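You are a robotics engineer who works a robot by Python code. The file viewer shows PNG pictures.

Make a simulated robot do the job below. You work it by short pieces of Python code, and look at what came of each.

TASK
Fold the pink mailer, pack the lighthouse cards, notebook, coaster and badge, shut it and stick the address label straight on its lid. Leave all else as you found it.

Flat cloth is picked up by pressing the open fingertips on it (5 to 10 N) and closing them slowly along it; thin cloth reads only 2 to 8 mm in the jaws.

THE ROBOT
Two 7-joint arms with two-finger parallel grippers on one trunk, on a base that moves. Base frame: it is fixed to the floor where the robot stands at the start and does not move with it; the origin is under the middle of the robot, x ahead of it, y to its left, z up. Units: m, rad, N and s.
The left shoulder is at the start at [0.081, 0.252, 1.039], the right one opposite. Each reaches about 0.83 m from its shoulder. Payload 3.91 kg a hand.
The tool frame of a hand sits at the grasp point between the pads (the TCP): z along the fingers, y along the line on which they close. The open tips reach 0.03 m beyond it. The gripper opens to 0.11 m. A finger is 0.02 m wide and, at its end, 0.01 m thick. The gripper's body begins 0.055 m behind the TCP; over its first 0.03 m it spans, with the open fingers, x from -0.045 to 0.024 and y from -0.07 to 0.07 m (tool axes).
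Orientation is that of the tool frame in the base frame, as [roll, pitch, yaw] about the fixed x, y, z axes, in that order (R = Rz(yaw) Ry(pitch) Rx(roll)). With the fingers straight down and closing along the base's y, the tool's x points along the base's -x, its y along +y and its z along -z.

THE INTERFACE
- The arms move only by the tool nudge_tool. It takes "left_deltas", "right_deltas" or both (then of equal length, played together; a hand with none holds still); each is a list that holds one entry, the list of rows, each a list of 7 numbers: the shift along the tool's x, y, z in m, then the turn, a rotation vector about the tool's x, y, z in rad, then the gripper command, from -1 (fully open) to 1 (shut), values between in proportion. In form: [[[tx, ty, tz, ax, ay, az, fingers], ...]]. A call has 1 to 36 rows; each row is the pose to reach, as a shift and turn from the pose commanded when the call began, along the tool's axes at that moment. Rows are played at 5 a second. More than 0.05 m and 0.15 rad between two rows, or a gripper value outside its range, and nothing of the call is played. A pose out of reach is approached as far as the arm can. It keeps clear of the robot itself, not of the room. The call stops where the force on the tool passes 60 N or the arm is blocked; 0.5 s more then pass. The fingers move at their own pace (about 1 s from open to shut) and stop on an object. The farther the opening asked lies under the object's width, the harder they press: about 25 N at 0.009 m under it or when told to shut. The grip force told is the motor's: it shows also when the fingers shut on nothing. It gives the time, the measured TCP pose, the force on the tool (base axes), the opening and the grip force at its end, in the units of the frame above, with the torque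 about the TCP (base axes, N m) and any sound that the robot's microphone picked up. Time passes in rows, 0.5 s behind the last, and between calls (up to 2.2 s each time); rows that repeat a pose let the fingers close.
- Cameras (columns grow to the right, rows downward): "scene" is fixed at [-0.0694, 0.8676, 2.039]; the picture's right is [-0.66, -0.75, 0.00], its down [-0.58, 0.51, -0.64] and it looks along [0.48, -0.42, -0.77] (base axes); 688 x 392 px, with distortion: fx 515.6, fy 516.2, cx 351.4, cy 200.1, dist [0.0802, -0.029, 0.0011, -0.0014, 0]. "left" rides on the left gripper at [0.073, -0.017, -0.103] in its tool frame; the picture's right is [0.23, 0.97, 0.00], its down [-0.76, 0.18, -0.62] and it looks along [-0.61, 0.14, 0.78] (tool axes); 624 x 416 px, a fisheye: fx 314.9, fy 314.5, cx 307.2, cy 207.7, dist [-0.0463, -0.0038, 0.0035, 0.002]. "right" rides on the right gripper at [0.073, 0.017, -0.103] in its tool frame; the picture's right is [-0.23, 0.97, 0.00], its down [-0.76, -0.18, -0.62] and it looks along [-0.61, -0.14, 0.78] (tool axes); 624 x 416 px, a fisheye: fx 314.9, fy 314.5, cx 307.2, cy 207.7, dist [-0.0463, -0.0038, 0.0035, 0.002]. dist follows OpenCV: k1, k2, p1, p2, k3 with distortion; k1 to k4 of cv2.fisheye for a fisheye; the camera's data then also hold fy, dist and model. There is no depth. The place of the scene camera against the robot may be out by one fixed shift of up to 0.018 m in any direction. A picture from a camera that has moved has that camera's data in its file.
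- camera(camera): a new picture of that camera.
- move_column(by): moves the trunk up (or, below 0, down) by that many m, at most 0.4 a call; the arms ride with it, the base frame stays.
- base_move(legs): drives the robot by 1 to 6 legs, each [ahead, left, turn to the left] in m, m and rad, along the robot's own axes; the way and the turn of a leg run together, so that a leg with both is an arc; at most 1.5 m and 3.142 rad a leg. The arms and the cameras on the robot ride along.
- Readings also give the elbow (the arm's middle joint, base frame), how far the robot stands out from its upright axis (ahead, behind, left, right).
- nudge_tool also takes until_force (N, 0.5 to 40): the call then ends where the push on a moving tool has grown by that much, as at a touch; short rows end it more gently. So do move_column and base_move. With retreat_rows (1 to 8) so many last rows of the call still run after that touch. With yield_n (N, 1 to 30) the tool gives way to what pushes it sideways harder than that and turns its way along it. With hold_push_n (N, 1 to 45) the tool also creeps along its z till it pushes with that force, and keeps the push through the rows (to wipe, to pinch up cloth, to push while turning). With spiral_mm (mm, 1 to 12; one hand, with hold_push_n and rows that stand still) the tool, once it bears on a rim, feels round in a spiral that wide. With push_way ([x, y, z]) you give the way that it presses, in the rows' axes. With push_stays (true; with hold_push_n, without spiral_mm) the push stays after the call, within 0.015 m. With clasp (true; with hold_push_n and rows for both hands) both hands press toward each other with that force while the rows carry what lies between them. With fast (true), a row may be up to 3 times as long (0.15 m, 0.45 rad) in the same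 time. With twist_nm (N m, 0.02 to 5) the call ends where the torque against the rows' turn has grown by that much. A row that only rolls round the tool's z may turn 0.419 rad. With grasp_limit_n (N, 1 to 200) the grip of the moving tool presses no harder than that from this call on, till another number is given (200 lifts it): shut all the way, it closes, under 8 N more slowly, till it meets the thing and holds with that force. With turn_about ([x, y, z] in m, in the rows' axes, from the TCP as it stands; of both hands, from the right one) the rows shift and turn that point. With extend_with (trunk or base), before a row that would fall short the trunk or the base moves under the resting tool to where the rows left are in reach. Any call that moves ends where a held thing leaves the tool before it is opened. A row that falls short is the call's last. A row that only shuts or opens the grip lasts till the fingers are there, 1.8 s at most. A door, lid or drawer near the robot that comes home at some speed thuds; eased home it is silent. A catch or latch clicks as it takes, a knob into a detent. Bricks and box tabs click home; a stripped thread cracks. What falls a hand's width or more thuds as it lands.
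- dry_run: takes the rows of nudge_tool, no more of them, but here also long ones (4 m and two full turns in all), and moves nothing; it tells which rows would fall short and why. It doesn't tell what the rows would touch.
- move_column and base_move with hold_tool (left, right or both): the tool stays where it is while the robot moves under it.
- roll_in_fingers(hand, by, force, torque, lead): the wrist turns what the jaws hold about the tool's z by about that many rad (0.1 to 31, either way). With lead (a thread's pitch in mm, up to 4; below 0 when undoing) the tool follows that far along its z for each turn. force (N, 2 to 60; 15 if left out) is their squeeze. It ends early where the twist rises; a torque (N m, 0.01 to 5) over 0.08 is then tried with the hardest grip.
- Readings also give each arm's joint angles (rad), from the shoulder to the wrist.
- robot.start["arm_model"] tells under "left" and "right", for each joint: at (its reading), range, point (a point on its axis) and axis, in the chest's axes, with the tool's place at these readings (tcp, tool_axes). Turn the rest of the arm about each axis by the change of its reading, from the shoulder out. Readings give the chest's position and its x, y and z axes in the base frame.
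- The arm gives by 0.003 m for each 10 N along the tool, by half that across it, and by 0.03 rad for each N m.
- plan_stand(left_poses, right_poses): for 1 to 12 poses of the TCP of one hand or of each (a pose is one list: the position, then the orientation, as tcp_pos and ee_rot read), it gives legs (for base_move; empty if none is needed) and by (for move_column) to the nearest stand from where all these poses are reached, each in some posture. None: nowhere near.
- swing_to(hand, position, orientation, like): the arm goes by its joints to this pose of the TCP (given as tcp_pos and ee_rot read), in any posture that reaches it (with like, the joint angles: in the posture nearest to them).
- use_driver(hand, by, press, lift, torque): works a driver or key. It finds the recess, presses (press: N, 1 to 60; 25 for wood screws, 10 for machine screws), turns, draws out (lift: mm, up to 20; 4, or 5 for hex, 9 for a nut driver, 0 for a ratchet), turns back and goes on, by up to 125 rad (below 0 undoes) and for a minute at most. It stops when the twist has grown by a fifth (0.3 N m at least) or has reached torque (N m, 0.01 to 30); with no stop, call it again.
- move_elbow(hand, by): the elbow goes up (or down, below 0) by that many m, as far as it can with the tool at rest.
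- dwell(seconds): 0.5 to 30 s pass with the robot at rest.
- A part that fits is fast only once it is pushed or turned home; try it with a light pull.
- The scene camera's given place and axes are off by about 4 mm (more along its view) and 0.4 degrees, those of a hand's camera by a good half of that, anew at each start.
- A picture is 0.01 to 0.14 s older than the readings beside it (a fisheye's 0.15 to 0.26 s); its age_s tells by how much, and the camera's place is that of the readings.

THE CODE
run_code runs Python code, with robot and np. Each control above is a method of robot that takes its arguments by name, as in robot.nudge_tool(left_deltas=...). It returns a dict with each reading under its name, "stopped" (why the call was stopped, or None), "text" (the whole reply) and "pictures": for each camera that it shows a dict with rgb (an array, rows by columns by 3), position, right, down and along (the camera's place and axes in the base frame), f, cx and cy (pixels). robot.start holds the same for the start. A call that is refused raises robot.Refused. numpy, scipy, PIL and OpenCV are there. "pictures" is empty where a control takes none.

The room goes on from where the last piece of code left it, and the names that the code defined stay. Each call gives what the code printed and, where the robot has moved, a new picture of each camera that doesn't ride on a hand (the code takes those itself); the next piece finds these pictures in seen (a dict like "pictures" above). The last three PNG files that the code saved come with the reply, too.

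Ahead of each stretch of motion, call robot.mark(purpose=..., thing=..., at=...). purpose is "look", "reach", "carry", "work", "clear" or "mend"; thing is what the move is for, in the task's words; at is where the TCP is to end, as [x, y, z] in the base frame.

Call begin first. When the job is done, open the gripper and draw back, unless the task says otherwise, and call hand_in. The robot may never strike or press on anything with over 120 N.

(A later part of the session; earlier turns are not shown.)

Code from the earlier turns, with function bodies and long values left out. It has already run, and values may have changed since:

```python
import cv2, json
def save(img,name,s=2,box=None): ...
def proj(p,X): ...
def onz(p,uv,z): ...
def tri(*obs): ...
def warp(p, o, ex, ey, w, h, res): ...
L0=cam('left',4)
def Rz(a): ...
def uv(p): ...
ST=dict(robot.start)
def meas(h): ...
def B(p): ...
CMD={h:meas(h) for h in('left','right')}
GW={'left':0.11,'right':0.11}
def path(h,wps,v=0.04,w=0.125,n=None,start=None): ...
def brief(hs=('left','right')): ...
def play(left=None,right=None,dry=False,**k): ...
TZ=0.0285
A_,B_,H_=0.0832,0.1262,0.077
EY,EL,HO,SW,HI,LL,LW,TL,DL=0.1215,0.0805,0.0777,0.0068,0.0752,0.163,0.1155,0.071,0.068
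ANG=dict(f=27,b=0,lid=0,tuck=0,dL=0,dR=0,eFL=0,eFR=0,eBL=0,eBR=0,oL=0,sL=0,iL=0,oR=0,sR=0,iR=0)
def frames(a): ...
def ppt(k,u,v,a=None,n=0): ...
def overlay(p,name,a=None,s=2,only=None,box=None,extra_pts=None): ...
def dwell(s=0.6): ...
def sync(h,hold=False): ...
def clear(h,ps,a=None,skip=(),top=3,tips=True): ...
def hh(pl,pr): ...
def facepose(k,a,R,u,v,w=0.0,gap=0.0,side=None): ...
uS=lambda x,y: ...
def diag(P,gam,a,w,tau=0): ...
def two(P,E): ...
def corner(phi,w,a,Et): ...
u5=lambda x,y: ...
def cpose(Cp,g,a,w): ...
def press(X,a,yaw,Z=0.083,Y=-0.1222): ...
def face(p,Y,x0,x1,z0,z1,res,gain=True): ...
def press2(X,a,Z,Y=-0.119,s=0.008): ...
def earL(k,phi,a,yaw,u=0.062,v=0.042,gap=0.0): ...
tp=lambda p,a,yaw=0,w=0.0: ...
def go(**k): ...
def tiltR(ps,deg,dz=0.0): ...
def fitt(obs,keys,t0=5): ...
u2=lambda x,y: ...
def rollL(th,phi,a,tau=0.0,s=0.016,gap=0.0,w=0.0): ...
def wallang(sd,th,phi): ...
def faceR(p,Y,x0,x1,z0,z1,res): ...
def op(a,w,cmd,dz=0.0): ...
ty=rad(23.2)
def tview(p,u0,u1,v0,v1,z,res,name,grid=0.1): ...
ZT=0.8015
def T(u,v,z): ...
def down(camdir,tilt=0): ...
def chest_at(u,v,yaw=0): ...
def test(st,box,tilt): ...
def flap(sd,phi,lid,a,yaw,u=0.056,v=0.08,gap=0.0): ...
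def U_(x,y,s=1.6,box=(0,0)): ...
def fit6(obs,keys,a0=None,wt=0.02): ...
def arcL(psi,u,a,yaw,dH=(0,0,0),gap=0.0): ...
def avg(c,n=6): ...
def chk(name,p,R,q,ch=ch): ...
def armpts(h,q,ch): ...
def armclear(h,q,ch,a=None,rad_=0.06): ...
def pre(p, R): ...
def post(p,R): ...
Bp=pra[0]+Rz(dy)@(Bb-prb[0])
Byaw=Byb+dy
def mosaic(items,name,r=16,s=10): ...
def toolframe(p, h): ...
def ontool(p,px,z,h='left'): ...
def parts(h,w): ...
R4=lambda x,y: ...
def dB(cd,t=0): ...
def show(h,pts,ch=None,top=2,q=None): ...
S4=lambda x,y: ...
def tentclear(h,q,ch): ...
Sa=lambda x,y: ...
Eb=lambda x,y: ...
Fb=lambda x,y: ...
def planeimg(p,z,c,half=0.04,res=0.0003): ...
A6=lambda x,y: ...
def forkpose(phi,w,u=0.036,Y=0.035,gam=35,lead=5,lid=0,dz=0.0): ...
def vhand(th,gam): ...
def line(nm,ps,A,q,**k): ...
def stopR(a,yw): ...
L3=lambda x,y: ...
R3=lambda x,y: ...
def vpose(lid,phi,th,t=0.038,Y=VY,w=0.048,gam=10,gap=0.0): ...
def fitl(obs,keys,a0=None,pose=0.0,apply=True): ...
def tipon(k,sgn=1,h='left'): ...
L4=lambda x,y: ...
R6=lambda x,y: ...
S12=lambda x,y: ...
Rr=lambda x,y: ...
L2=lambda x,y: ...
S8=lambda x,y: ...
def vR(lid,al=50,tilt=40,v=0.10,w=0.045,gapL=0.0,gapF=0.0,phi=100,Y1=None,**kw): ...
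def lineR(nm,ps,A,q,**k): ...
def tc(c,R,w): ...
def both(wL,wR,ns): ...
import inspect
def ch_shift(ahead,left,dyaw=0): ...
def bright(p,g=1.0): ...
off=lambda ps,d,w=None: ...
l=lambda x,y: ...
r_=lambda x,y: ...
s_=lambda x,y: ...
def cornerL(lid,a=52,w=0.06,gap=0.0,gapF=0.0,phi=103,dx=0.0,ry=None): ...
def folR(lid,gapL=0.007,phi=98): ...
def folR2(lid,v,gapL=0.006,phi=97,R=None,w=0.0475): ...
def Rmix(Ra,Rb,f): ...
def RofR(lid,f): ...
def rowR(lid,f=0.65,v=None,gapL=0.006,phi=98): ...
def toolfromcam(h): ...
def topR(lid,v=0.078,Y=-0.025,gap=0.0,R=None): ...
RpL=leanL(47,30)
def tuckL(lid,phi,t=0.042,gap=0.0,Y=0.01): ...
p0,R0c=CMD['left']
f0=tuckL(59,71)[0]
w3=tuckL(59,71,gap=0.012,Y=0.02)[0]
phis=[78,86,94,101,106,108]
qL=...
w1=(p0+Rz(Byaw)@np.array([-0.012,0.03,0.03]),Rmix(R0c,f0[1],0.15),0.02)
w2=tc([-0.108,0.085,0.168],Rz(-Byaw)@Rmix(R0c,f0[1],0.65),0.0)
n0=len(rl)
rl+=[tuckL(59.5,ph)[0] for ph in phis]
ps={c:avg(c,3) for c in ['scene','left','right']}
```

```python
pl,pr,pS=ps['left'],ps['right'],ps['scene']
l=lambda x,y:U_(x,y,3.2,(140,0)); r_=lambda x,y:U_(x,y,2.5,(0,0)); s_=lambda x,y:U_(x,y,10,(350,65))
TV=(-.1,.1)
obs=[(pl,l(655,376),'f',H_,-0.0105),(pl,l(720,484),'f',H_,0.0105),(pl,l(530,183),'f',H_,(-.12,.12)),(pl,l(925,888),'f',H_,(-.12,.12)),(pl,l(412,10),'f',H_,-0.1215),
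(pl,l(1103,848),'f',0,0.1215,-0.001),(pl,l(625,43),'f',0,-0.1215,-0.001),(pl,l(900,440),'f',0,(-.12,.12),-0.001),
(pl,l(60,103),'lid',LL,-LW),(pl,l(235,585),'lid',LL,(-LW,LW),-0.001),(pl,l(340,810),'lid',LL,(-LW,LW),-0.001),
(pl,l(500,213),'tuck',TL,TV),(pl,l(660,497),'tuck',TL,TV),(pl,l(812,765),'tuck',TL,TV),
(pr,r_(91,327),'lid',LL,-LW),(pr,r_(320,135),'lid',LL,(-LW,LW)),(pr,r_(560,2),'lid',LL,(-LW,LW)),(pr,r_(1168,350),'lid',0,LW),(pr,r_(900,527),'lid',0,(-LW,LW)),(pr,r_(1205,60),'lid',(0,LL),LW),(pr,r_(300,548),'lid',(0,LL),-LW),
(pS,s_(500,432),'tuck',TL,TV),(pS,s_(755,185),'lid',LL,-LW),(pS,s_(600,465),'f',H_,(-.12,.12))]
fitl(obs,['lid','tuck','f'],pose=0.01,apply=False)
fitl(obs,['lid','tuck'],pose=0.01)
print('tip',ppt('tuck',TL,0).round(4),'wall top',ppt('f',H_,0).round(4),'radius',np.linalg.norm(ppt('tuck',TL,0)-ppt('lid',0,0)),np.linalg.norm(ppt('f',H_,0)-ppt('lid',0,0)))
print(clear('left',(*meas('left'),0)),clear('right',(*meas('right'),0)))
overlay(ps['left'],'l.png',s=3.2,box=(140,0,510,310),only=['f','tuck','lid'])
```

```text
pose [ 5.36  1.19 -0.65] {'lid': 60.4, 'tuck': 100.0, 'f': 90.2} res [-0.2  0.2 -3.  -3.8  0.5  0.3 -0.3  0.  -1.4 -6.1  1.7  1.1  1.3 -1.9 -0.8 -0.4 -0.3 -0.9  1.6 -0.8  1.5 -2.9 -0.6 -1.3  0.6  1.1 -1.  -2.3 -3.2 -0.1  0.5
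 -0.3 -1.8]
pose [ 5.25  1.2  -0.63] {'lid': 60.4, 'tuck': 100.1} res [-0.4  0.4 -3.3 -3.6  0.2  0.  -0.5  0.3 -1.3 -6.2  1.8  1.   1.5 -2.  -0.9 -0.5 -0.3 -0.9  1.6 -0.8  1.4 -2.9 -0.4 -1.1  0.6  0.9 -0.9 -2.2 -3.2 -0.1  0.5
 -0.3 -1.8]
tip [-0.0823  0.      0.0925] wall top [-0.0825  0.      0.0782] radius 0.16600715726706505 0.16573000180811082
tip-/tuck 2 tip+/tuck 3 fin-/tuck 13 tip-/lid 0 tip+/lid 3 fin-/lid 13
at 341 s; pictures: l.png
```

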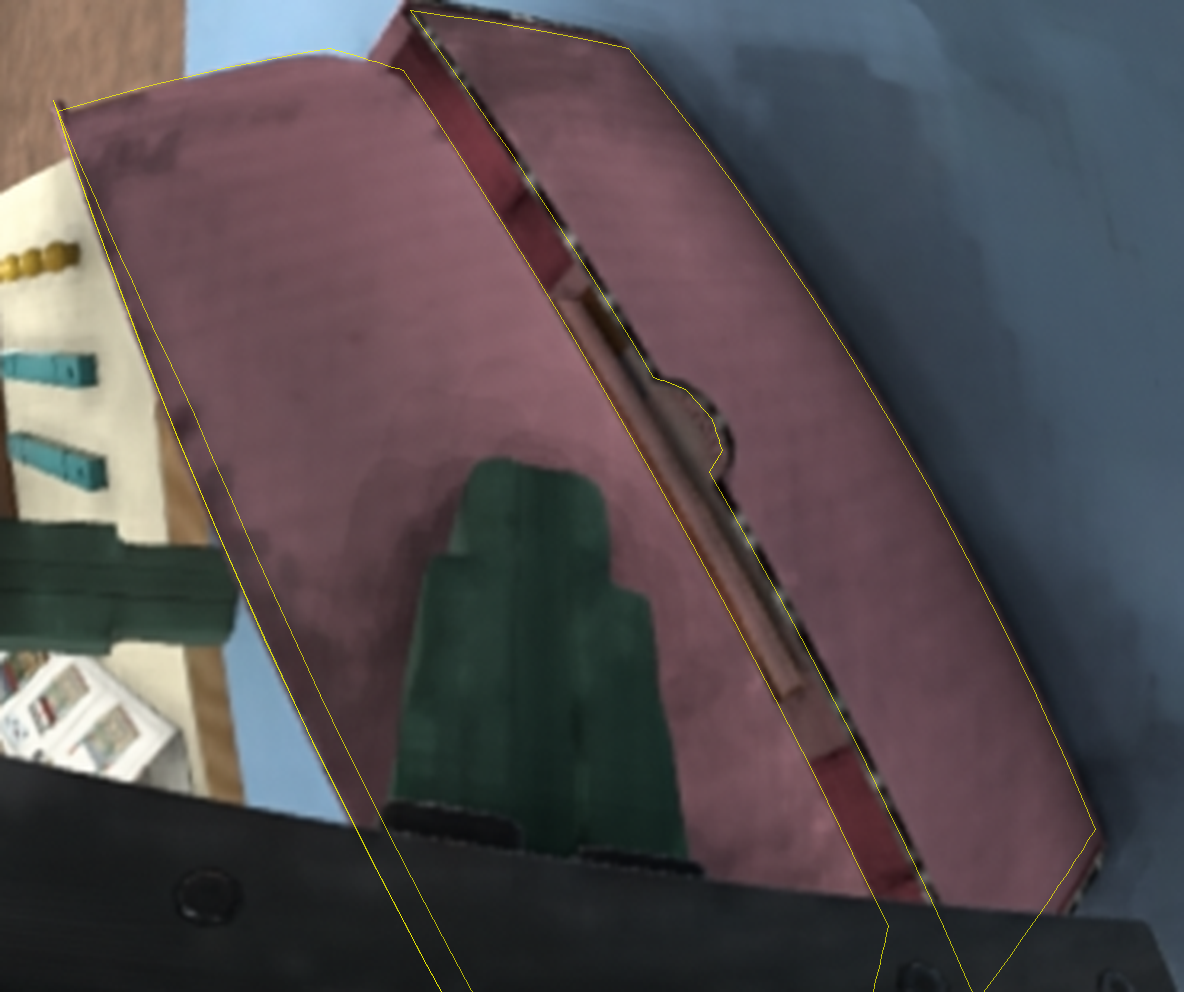

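```python
def about(h,ct,k,A1,A0=None,base=None):
    """move the hand, orientation kept, with the box point ct that is fixed to panel k"""
    o,e,s,n=frames(A0 or ANG)[k]; o1,e1,s1,n1=frames(A1)[k]; d=ct-o; c1=o1+(d@e)*e1+(d@s)*s1+(d@n)*n1
    p,R=base or CMD[h]; return (p+Rz(Byaw)@(c1-ct),R,GW[h])
def contact(h,k):
    p,R=meas(h); o,e,s,n=frames(ANG)[k]; C=[B(p+R@np.array([i*0.0095,j*0.008,TZ])) for i in(-1,1) for j in(-1,1)]
    c=max(C,key=lambda c:(c-o)@n); print(h,'contact u,v,n',np.round([(c-o)@e,(c-o)@s,(c-o)@n],4)); return c
cL=contact('left','tuck'); cR=contact('right','lid')
st=[(60.4,104),(60.6,107.5),(61.5,109),(63.5,109),(65.5,109),(67.5,108),(69.5,107),(71.5,105),(73,103.5)]
rl=[about('left',cL,'tuck',dict(ANG,lid=a,tuck=b)) for a,b in st]; rr=[about('right',cR,'lid',dict(ANG,lid=a,tuck=b)) for a,b in st]
for (a,b),p_,p2 in zip(st,rl,rr):
    A=dict(ANG,lid=a,tuck=b); print(a,b,B(p_[0]),clear('left',p_,A,skip=('tuck',),top=2),ppt('tuck',TL,0,A).round(4),hh(p_,p2))
robot.mark(purpose='work',thing='pink mailer lid and tuck flap',at=list(map(float,rr[-1][0])))
r=go(left=rl,right=rr,until_force=7)
ANG.update(lid=73,tuck=103.5)
ps={c:avg(c,3) for c in ['scene','left','right']}
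overlay(ps['left'],'l.png',s=1.6,only=['f','tuck','lid']); overlay(ps['right'],'r.png',s=1.6,only=['f','tuck','lid']); overlay(ps['scene'],'s.png',s=8,box=(325,25,455,150),only=['f','tuck','lid'])
```

```text
left contact u,v,n [ 0.0318  0.0094 -0.003 ]
right contact u,v,n [ 0.0917 -0.0314 -0.0004]
60.4 104 [-0.0909  0.0258  0.1417] fin-/lid 18 body/lid 20 [-0.0776  0.      0.0911] hands body/cam 74
60.6 107.5 [-0.0893  0.0258  0.1406] fin-/lid 17 body/lid 18 [-0.0734  0.      0.0895] hands body/cam 74
61.5 109 [-0.0892  0.0258  0.1379] fin-/lid 16 body/lid 17 [-0.0718  0.      0.0868] hands body/cam 75
63.5 109 [-0.0908  0.0258  0.1326] fin-/lid 15 body/lid 16 [-0.0719  0.      0.0813] hands body/body 75
65.5 109 [-0.0921  0.0258  0.1273] fin-/lid 14 body/lid 15 [-0.0719  0.      0.0759] hands body/body 76
67.5 108 [-0.0939  0.0258  0.1219] fin-/lid 14 body/lid 14 [-0.073   0.      0.0706] hands body/body 76
69.5 107 [-0.0954  0.0258  0.1166] tip+/f 11 fin-/lid 13 [-0.0738  0.      0.0652] hands body/body 77
71.5 105 [-0.0973  0.0258  0.1112] tip+/f 6 tip-/f 13 [-0.0757  0.      0.0599] hands body/body 78
73 103.5 [-0.0986  0.0258  0.1071] tip+/f 2 tip-/f 9 [-0.077   0.      0.0558] hands body/body 79
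  >> left joints allow a turn about the tool's z of: [0.698, -5.236]
  >> right joints allow a turn about the tool's z of: [4.538, -2.094]
  >> stops so far: 1, the hardest at 67 N
t 343.2 stopped None
left tcpB [-0.0985  0.0276  0.1069] zB [ 0.37  -0.632 -0.681] F_B [-0.4 -0.5 -0.4] T_B [0.02 0.02 0.03] w 0.0001 gf 19.3 q [ 1.47  0.93 -1.31  2.15 -1.49  0.88 -2.21] elb z 1.0426 err mm [ 0.1  1.7 -0.2]
right tcpB [ 0.0118 -0.0379  0.133 ] zB [-0.181  0.419 -0.89 ] F_B [1.3 0.7 2.6] T_B [ 0.02  0.02 -0.01] w 0.0001 gf 19.6 q [ 2.34  0.48 -2.1   2.02 -1.52  0.64 -0.88] elb z 1.2367 err mm [-0.1  0.1  0.6]
at 343 s; pictures: scene, l.png, r.png, s.png
```

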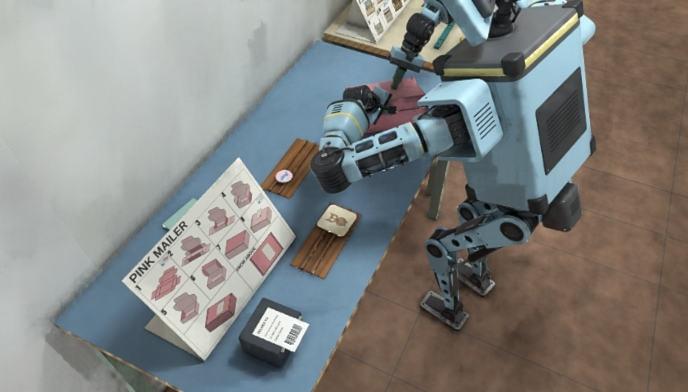

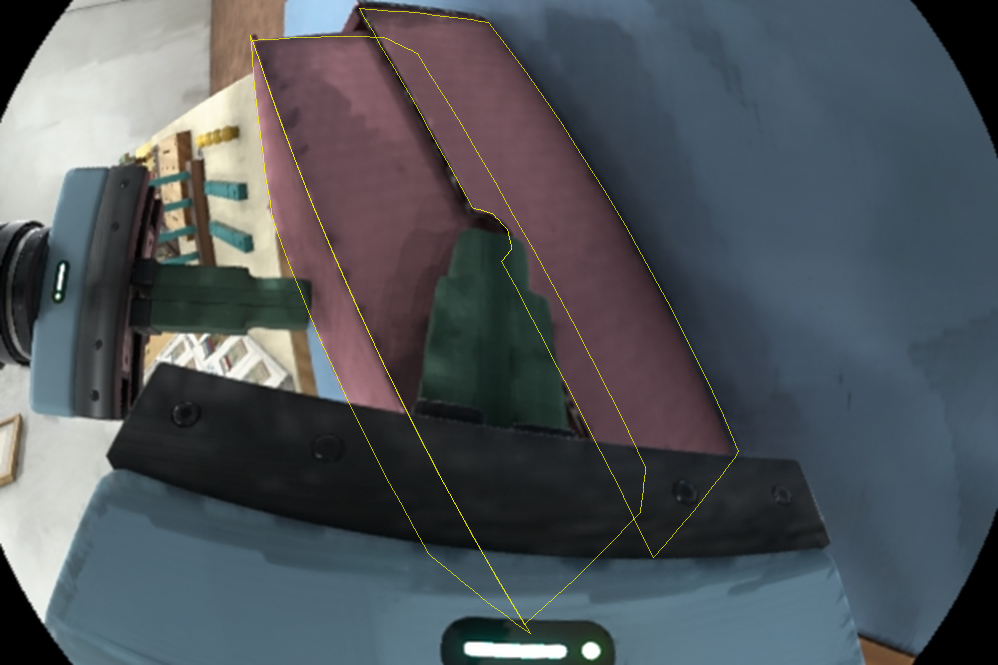

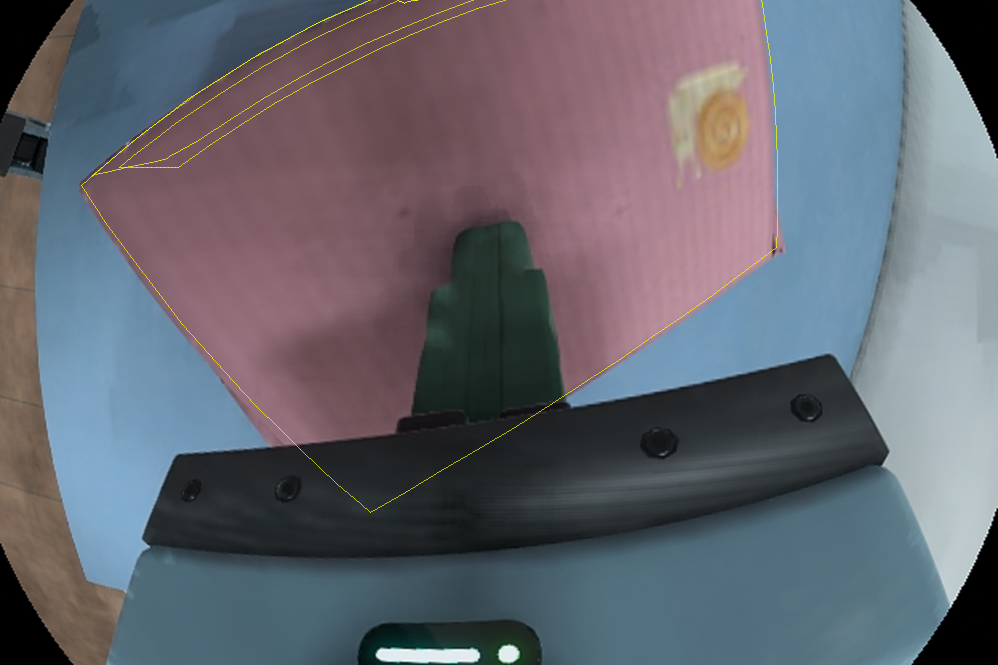

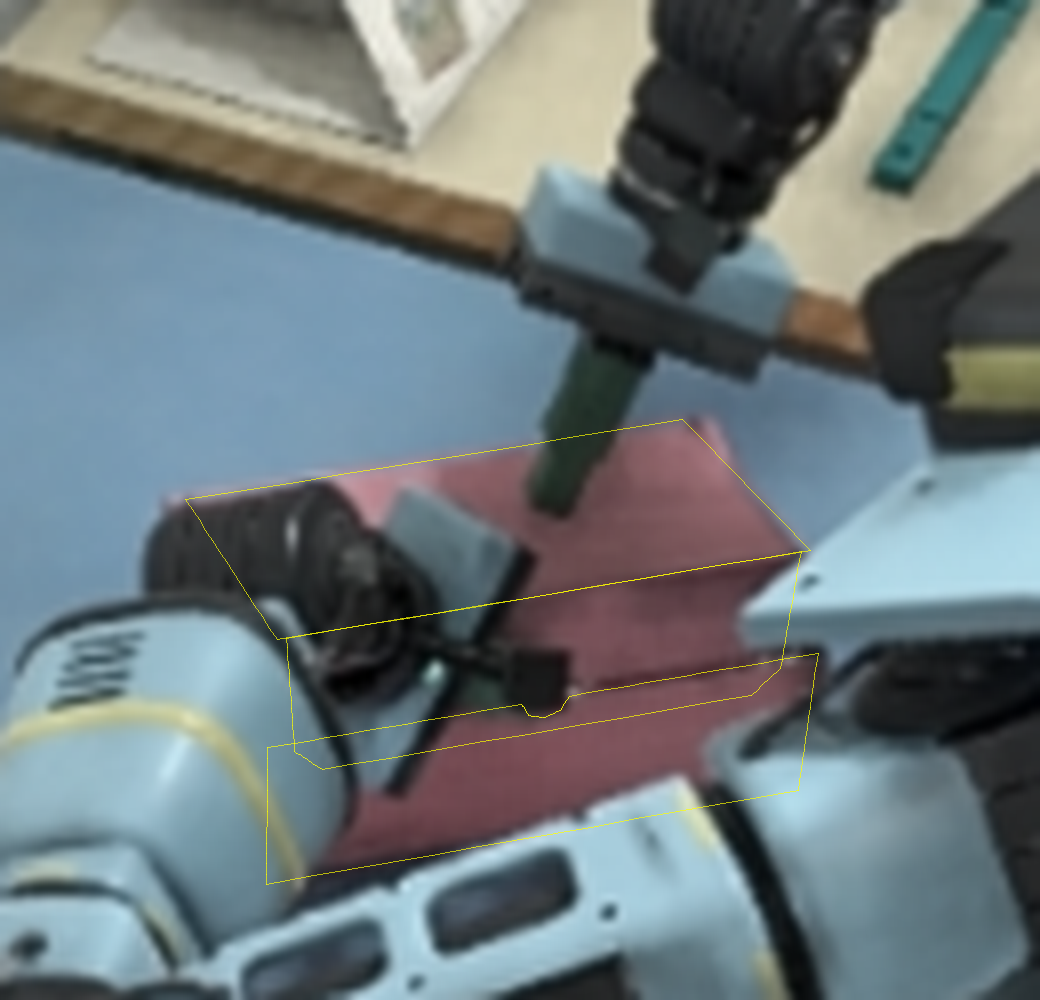

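```python
cR=contact('right','lid')
p0,R0c=CMD['left']
rl=path('left',[(p0+Rz(Byaw)@np.array([-0.012,0.008,0.012]),R0c,0.0),(p0+Rz(Byaw)@np.array([-0.02,0.06,0.06]),R0c,0.0)],n=6)
rr=[about('right',cR,'lid',dict(ANG,lid=a)) for a in(73,75,78,81,84,86.5)]
rr2=[about('right',cR,'lid',dict(ANG,lid=a)) for a in(88,89.5,91,92.5,94)]
robot.mark(purpose='work',thing='pink mailer lid',at=list(map(float,rr2[-3][0])))
go(left=rl,right=rr)
r=go(right=rr2,until_force=6)
dwell(1.5); brief(['right'])
ANG.update(lid=90,tuck=90)
contact('right','lid')
ps={c:avg(c,3) for c in ['scene','left','right']}
overlay(ps['left'],'l.png',s=1.6,only=['f','lid','s']); overlay(ps['right'],'r.png',s=1.6,only=['f','s','lid']); overlay(ps['scene'],'s.png',s=8,box=(325,25,455,150),only=['f','s','lid'])
```

```text
right contact u,v,n [ 0.0917 -0.032  -0.0012]
  >> left joints allow a turn about the tool's z of: [0.698, -5.934]
  >> right joints allow a turn about the tool's z of: [3.84, -2.094]
  >> stops so far: 1, the hardest at 67 N
t 344.8 stopped None
left tcpB [-0.1177  0.0867  0.1683] zB [ 0.369 -0.632 -0.681] F_B [ 1.2 -0.1 -0.8] T_B [-0.01 -0.02  0.02] w 0.0001 gf 19.7 q [ 1.53  1.08 -1.17  2.14 -1.23  1.02 -2.35] elb z 1.0763 err mm [0.9 0.8 1.2]
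right tcpB [ 0.0074 -0.0375  0.1126] zB [-0.175  0.421 -0.89 ] F_B [ 1.8 -0.8  3.1] T_B [ 0.   -0.05 -0.02] w 0.0001 gf 19.8 q [ 2.31  0.46 -2.12  2.02 -1.59  0.62 -0.82] elb z 1.2247 err mm [-0.4  0.4  1.4]
  >> right joints allow a turn about the tool's z of: [3.84, -2.094]
  >> stops so far: 1, the hardest at 67 N
  >> stopped in row 5 (right hand): the force on the tool changed by as much as was asked; the commanded pose now lies on the row's line, as far along as the tool got
t 346.3 stopped stopped in row 5 (right hand): the force on the tool changed by as much as was asked; the commanded pose now lies on the row's line, as far along as the tool got
right tcpB [ 0.0063 -0.0385  0.108 ] zB [-0.177  0.421 -0.89 ] F_B [ 0.2 -0.1  3.7] T_B [-0.02 -0.01  0.01] w 0.0001 gf 19.3 q [ 2.3   0.46 -2.12  2.02 -1.61  0.61 -0.82] elb z 1.2205 err mm [ 0.1 -0.2  1. ]
  >> left_mean force: [0.2, -0.15, 0.07]
  >> right_mean force: [0.35, -0.27, 3.64]
  >> stops so far: 1, the hardest at 67 N
left F_B [ 0.25 -0.04  0.07] T_B [-0.018 -0.009  0.   ]
right F_B [ 0.43 -0.08  3.64] T_B [ 0.058 -0.049  0.   ]
right tcpB [ 0.0063 -0.0385  0.108 ] zB [-0.177  0.421 -0.89 ] F_B [ 0.8 -0.1  3.8] T_B [ 0.06 -0.05  0.  ] w 0.0001 gf 19.6 q [ 2.3   0.46 -2.12  2.02 -1.61  0.61 -0.82] elb z 1.2205 err mm [ 0.1 -0.2  1. ]
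right contact u,v,n [ 0.0745 -0.0348  0.0018]
at 348 s; pictures: scene, l.png, r.png, s.png
```

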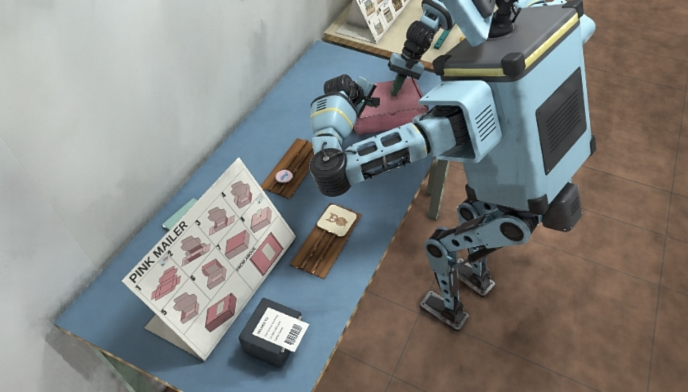

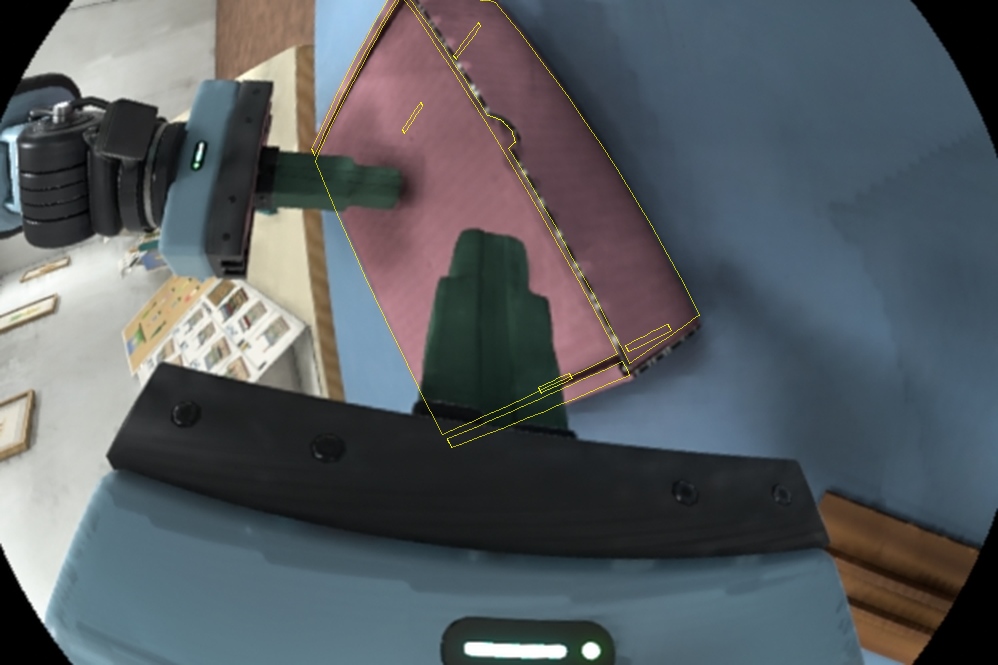

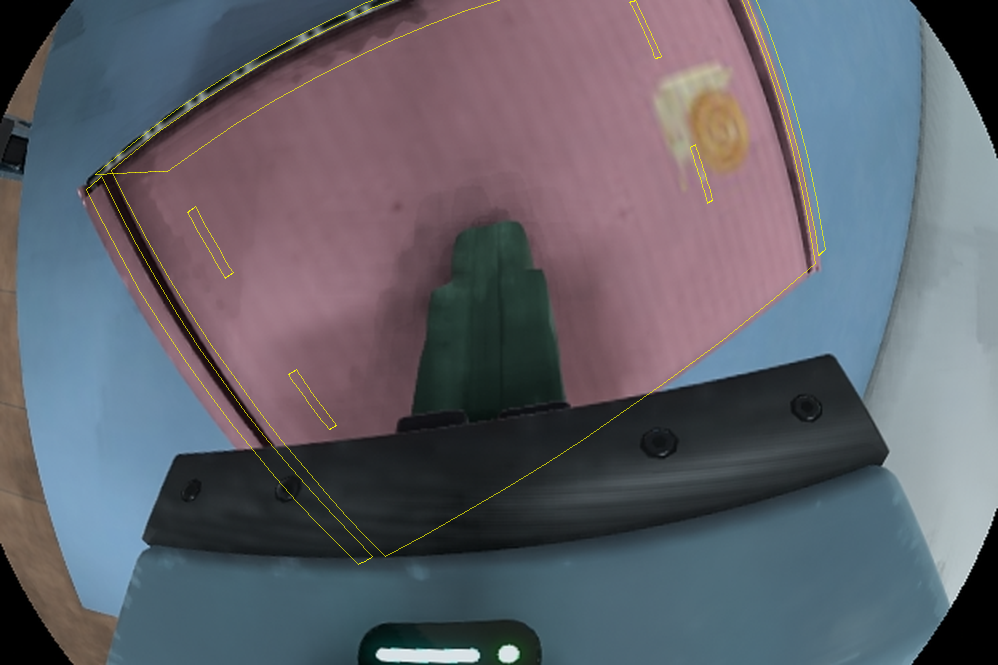

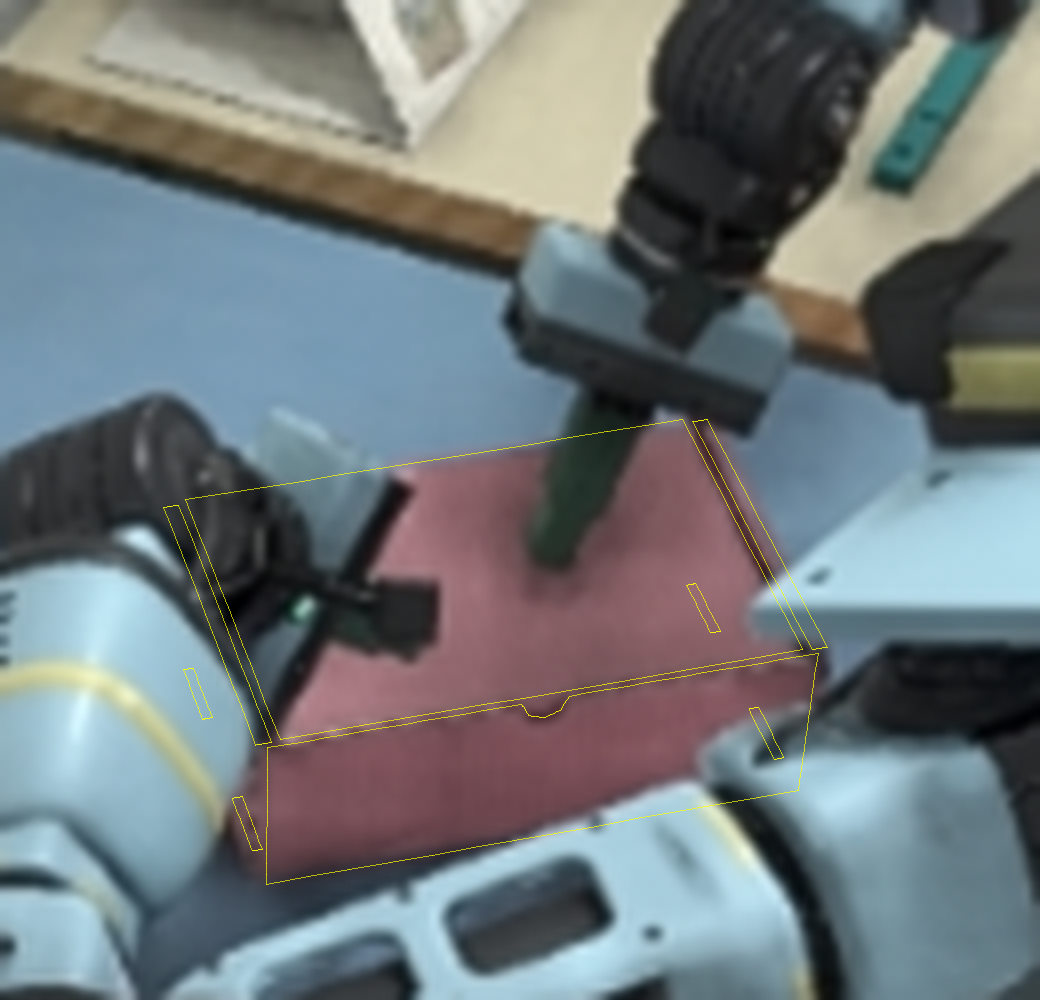

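```python
p0,R0c=CMD['right']
rr=[(p0+[0,0,0.002],R0c,0.0),(p0+[0,0,0.006],R0c,0.0)]
rr+=path('right',[(p0+Rz(Byaw)@np.array([0.005,-0.03,0.085]),R0c,0.0)],n=4,start=rr[-1])
robot.mark(purpose='clear',thing='pink mailer lid',at=list(map(float,rr[-1][0])))
go(right=rr+[rr[-1]])
ps={c:avg(c,3) for c in ['scene','left','right']}
overlay(ps['left'],'l.png',s=1.6,only=['f','lid','sL','sR']); overlay(ps['right'],'r.png',s=1.6,only=['f','sL','sR','lid']); overlay(ps['scene'],'s.png',s=8,box=(325,25,455,150),only=['f','sL','sR','lid'])
```

```text
>> right joints allow a turn about the tool's z of: [4.538, -2.094]
  >> stops so far: 1, the hardest at 67 N
t 349.5 stopped None
right tcpB [ 0.0123 -0.0687  0.1927] zB [-0.179  0.419 -0.89 ] F_B [-0.4 -0.8  0.3] T_B [ 0.   -0.01  0.  ] w 0.0001 gf 19.7 q [ 2.45  0.6  -2.03  2.13 -1.39  0.75 -0.93] elb z 1.2626 err mm [ 1.1 -0.5  0.7]
at 349 s; pictures: scene, l.png, r.png, s.png
```

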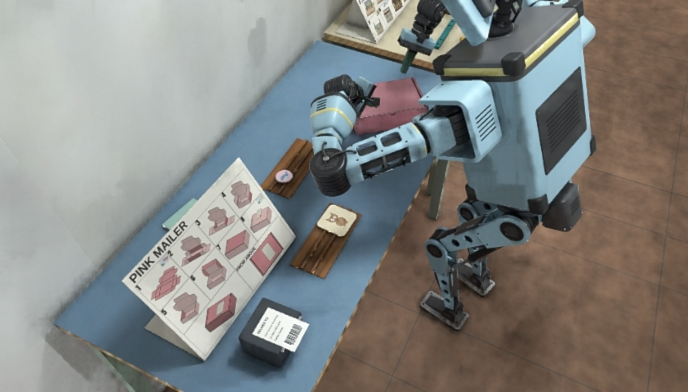

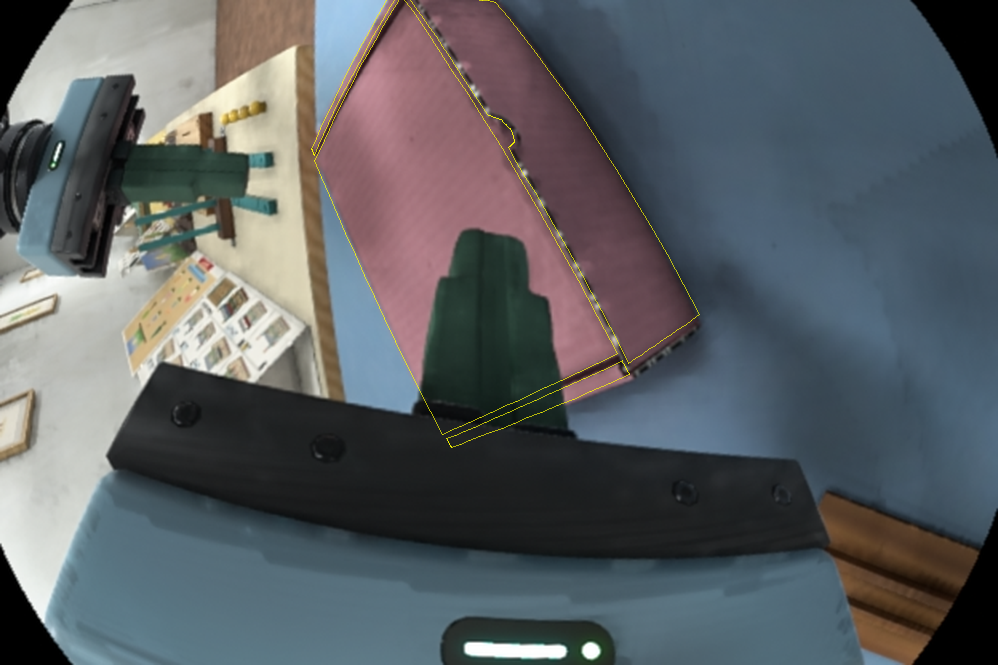

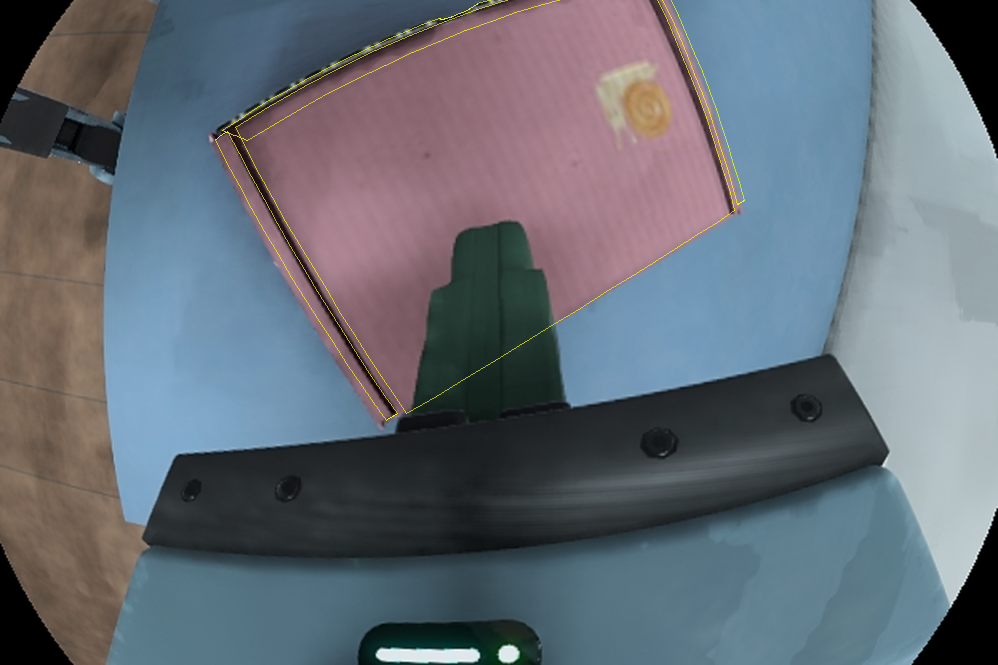

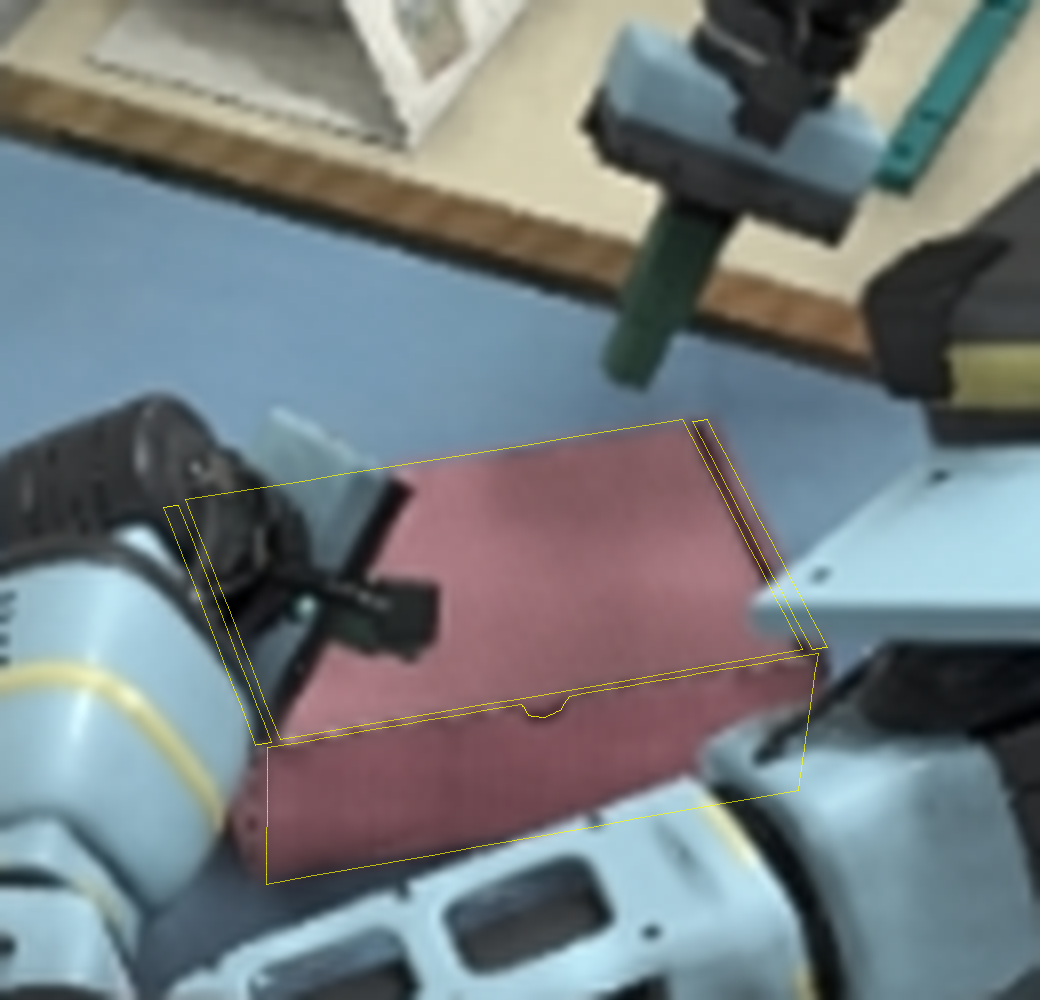

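```python
pS=avg('scene',16)
save(pS['rgb'],'d.png',s=10,box=(228,285,328,380))
save(pS['rgb'],'c.png',s=10,box=(195,190,305,300))
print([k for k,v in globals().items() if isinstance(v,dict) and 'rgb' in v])
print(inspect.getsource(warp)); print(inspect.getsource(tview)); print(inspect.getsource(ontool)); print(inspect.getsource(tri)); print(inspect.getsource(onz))
```

```text
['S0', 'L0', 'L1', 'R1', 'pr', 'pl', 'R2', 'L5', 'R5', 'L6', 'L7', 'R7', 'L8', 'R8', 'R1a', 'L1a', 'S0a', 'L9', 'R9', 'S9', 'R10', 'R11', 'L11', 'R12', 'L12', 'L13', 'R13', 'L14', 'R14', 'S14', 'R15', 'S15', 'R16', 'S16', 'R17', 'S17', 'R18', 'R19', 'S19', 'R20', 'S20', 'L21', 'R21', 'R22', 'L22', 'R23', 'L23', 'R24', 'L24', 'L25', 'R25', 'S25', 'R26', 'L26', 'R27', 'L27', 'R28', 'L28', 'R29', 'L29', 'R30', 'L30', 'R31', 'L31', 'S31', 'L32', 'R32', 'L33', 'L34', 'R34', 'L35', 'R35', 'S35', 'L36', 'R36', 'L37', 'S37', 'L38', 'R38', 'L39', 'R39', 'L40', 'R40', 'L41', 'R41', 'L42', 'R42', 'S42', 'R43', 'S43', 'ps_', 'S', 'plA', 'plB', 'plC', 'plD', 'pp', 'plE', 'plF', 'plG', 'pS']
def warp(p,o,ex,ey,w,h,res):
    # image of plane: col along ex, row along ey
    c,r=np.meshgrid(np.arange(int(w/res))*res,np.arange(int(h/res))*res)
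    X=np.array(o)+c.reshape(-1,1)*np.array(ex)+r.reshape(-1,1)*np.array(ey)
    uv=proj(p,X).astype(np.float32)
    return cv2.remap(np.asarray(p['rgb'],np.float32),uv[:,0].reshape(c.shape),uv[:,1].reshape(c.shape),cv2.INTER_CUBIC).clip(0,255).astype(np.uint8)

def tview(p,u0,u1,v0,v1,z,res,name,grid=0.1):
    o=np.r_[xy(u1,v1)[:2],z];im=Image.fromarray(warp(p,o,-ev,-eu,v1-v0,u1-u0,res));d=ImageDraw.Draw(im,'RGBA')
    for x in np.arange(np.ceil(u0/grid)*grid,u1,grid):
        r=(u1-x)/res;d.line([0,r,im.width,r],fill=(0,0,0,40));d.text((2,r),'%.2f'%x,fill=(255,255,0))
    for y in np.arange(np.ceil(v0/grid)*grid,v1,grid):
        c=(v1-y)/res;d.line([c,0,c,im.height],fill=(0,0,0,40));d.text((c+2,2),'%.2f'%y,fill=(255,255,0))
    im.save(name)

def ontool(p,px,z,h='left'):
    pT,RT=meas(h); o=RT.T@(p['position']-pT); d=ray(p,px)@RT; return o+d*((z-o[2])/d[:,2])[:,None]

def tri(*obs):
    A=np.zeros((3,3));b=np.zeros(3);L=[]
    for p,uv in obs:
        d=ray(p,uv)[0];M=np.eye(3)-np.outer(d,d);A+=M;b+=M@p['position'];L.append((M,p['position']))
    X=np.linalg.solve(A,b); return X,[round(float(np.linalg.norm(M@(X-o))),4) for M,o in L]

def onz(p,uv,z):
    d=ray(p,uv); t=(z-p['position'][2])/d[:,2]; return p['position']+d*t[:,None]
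at 349 s; pictures: d.png, c.png
```

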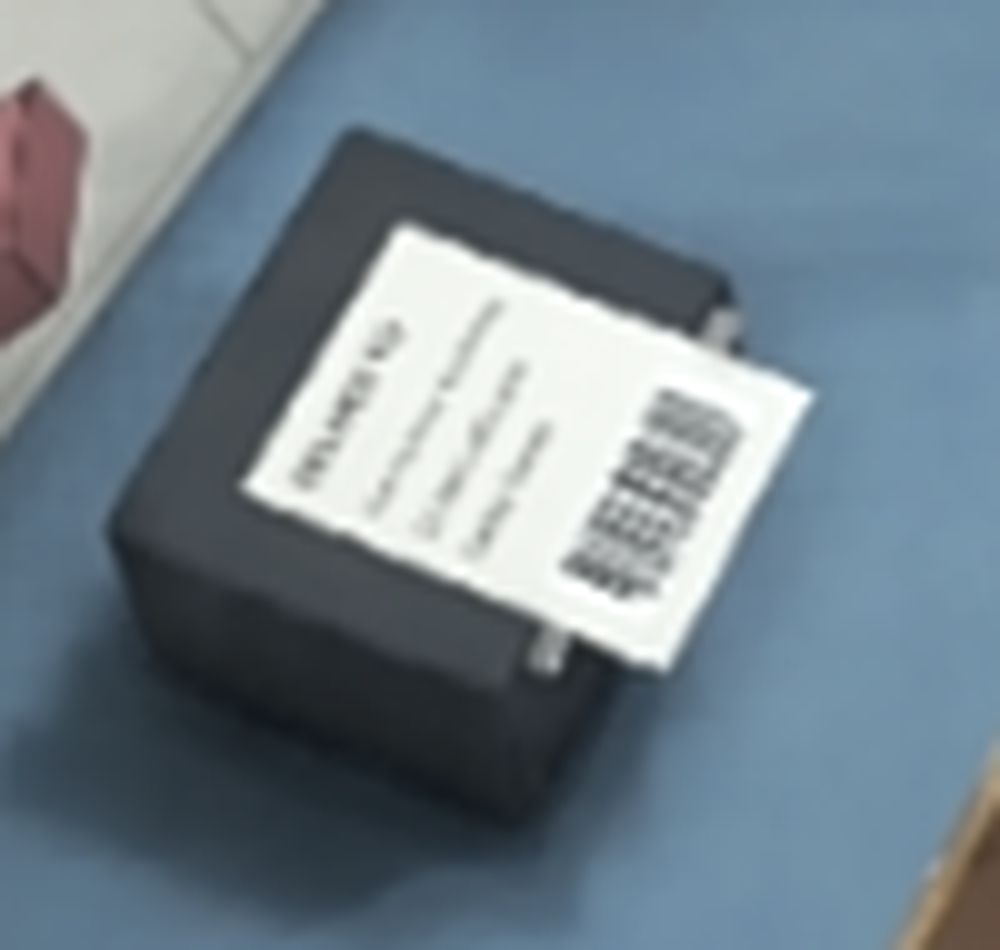

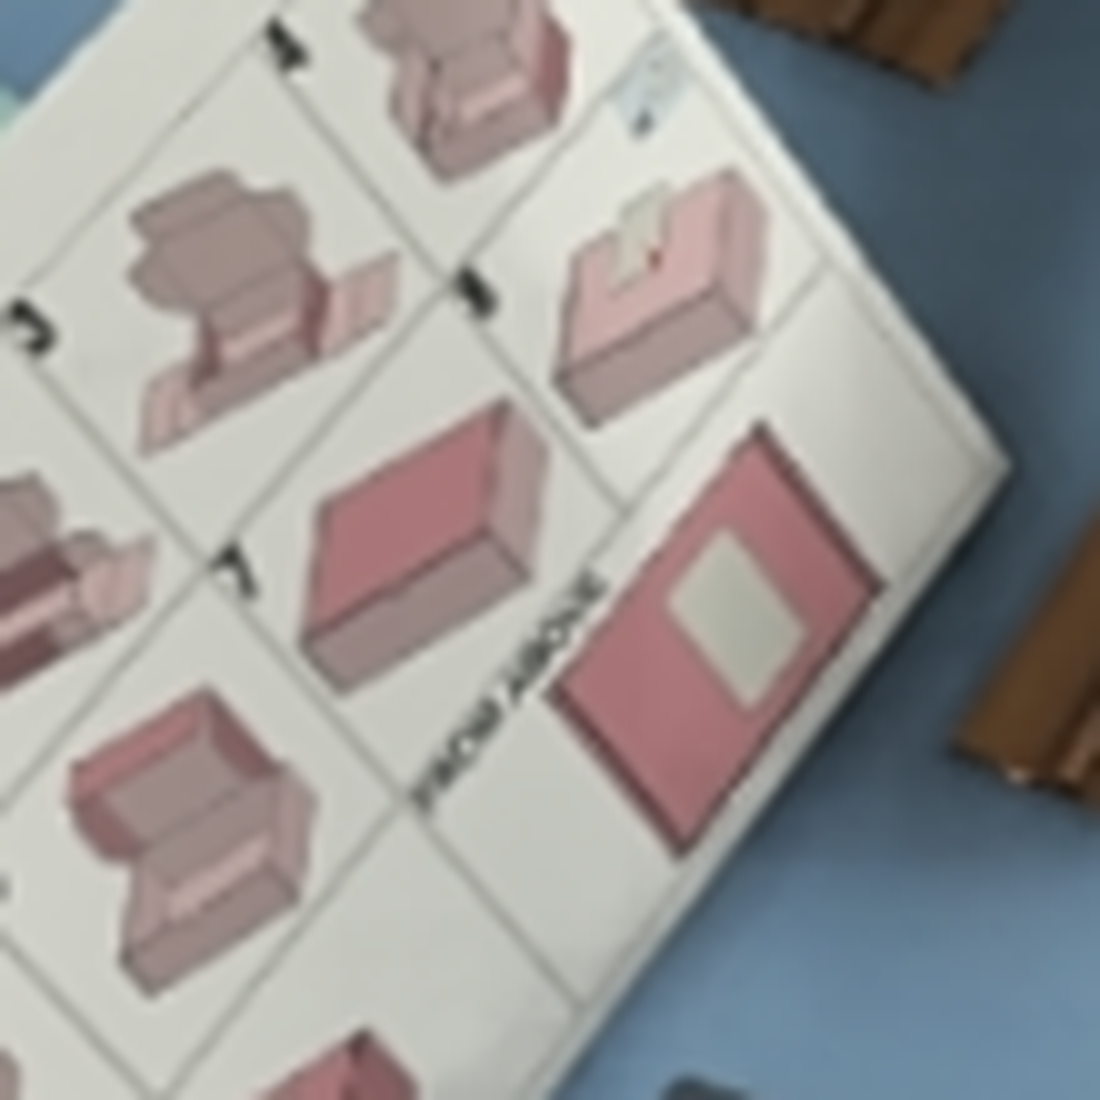

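```python
Hm=cv2.getPerspectiveTransform(np.float32([[545,695],[760,420],[888,588],[680,862]]),np.float32([[0.084,0.1275],[0.084,-0.1275],[-0.084,-0.1275],[-0.084,0.1275]]))
print(cv2.perspectiveTransform(np.float32([[[668,600],[728,527],[808,632],[748,708]]]),Hm).round(4))
d_=lambda x,y:U_(x,y,10,(228,285))
px=[d_(238,488),d_(402,222),d_(820,397),d_(667,675)]
for z in(0.870,0.875,0.880):
    C=np.array([uv(onz(pS,p,z)[0])[:2] for p in px]); print(z,C.round(4).tolist(),[round(float(np.linalg.norm(C[i]-C[i-1])),4) for i in range(4)], np.degrees(np.arctan2(*(C[0]+C[1]-C[2]-C[3])[::-1])).round(2),np.degrees(np.arctan2(*(C[0]-C[1]+C[3]-C[2])[::-1])).round(2))
for nm,p in(('top FL',(508,690)),('top BL',(108,530)),('top BR',(355,125)),('top FR',(735,280)),('bar L',(545,668)),('bar R',(730,310))): print(nm,uv(onz(pS,d_(*p),0.875)[0]))
print('bottom FL',uv(onz(pS,d_(515,828),ZT)[0]))
print(uv(np.array([0.427,0.571,0.875])),uv(np.array([0.396,0.641,0.875])))
print('box',uv(Bp),np.degrees(Byaw-ty),'robot',uv(np.r_[ST['robot x, y, heading'][:2],0]),np.degrees(ST['robot x, y, heading'][2]-ty))
print({k:v for k,v in ST.items() if 'out' in k or 'stand' in k})
for nm in('L0','L1','L1a'):
    p=globals()[nm]; print(nm,p['position'],proj(p,np.array([[0.427,0.571,0.875],[0.396,0.641,0.875]])))
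save(L0['rgb'],'l0.png',s=2)
```

```text
[[[ 0.0533  0.0121]
  [ 0.0512 -0.0579]
  [-0.0531 -0.0571]
  [-0.0518  0.0151]]]
0.87 [[0.1765, 0.4336], [0.1786, 0.3568], [0.0619, 0.3529], [0.0603, 0.4296]] [0.1163, 0.0768, 0.1168, 0.0767] 1.96 91.39
0.875 [[0.1746, 0.4353], [0.1767, 0.3588], [0.0605, 0.3549], [0.0588, 0.4313]] [0.1158, 0.0765, 0.1163, 0.0764] 1.96 91.39
0.88 [[0.1726, 0.437], [0.1747, 0.3608], [0.059, 0.3569], [0.0574, 0.433]] [0.1153, 0.0762, 0.1158, 0.0761] 1.96 91.39
top FL [0.0904 0.4503]
top BL [0.1965 0.4574]
top BR [0.2016 0.341 ]
top FR [0.0944 0.3368]
bar L [0.0854 0.4421]
bar R [0.0915 0.3444]
bottom FL [0.0941 0.4556]
[0.0624 0.3566] [0.0615 0.4332]
box [ 0.2335 -0.5092] -49.87064630682629 robot [-0.2043 -0.4048] -14.892111970603063
{'stands out': [0.473, 0.285, 0.606, 0.492], "left joints allow a turn about the tool's z of": [0.698, -5.934], "right joints allow a turn about the tool's z of": [4.538, -2.094]}
L0 [0.2696 0.3022 1.1581] [[482.5782 201.1833]
 [526.7246 193.5155]]
L1 [0.6474 0.0069 1.1572] [[651.0429 130.3232]
 [663.1077 137.8753]]
L1a [0.6467 0.0079 1.1571] [[650.4037 130.8299]
 [662.5071 138.3309]]
at 349 s; pictures: l0.png
```

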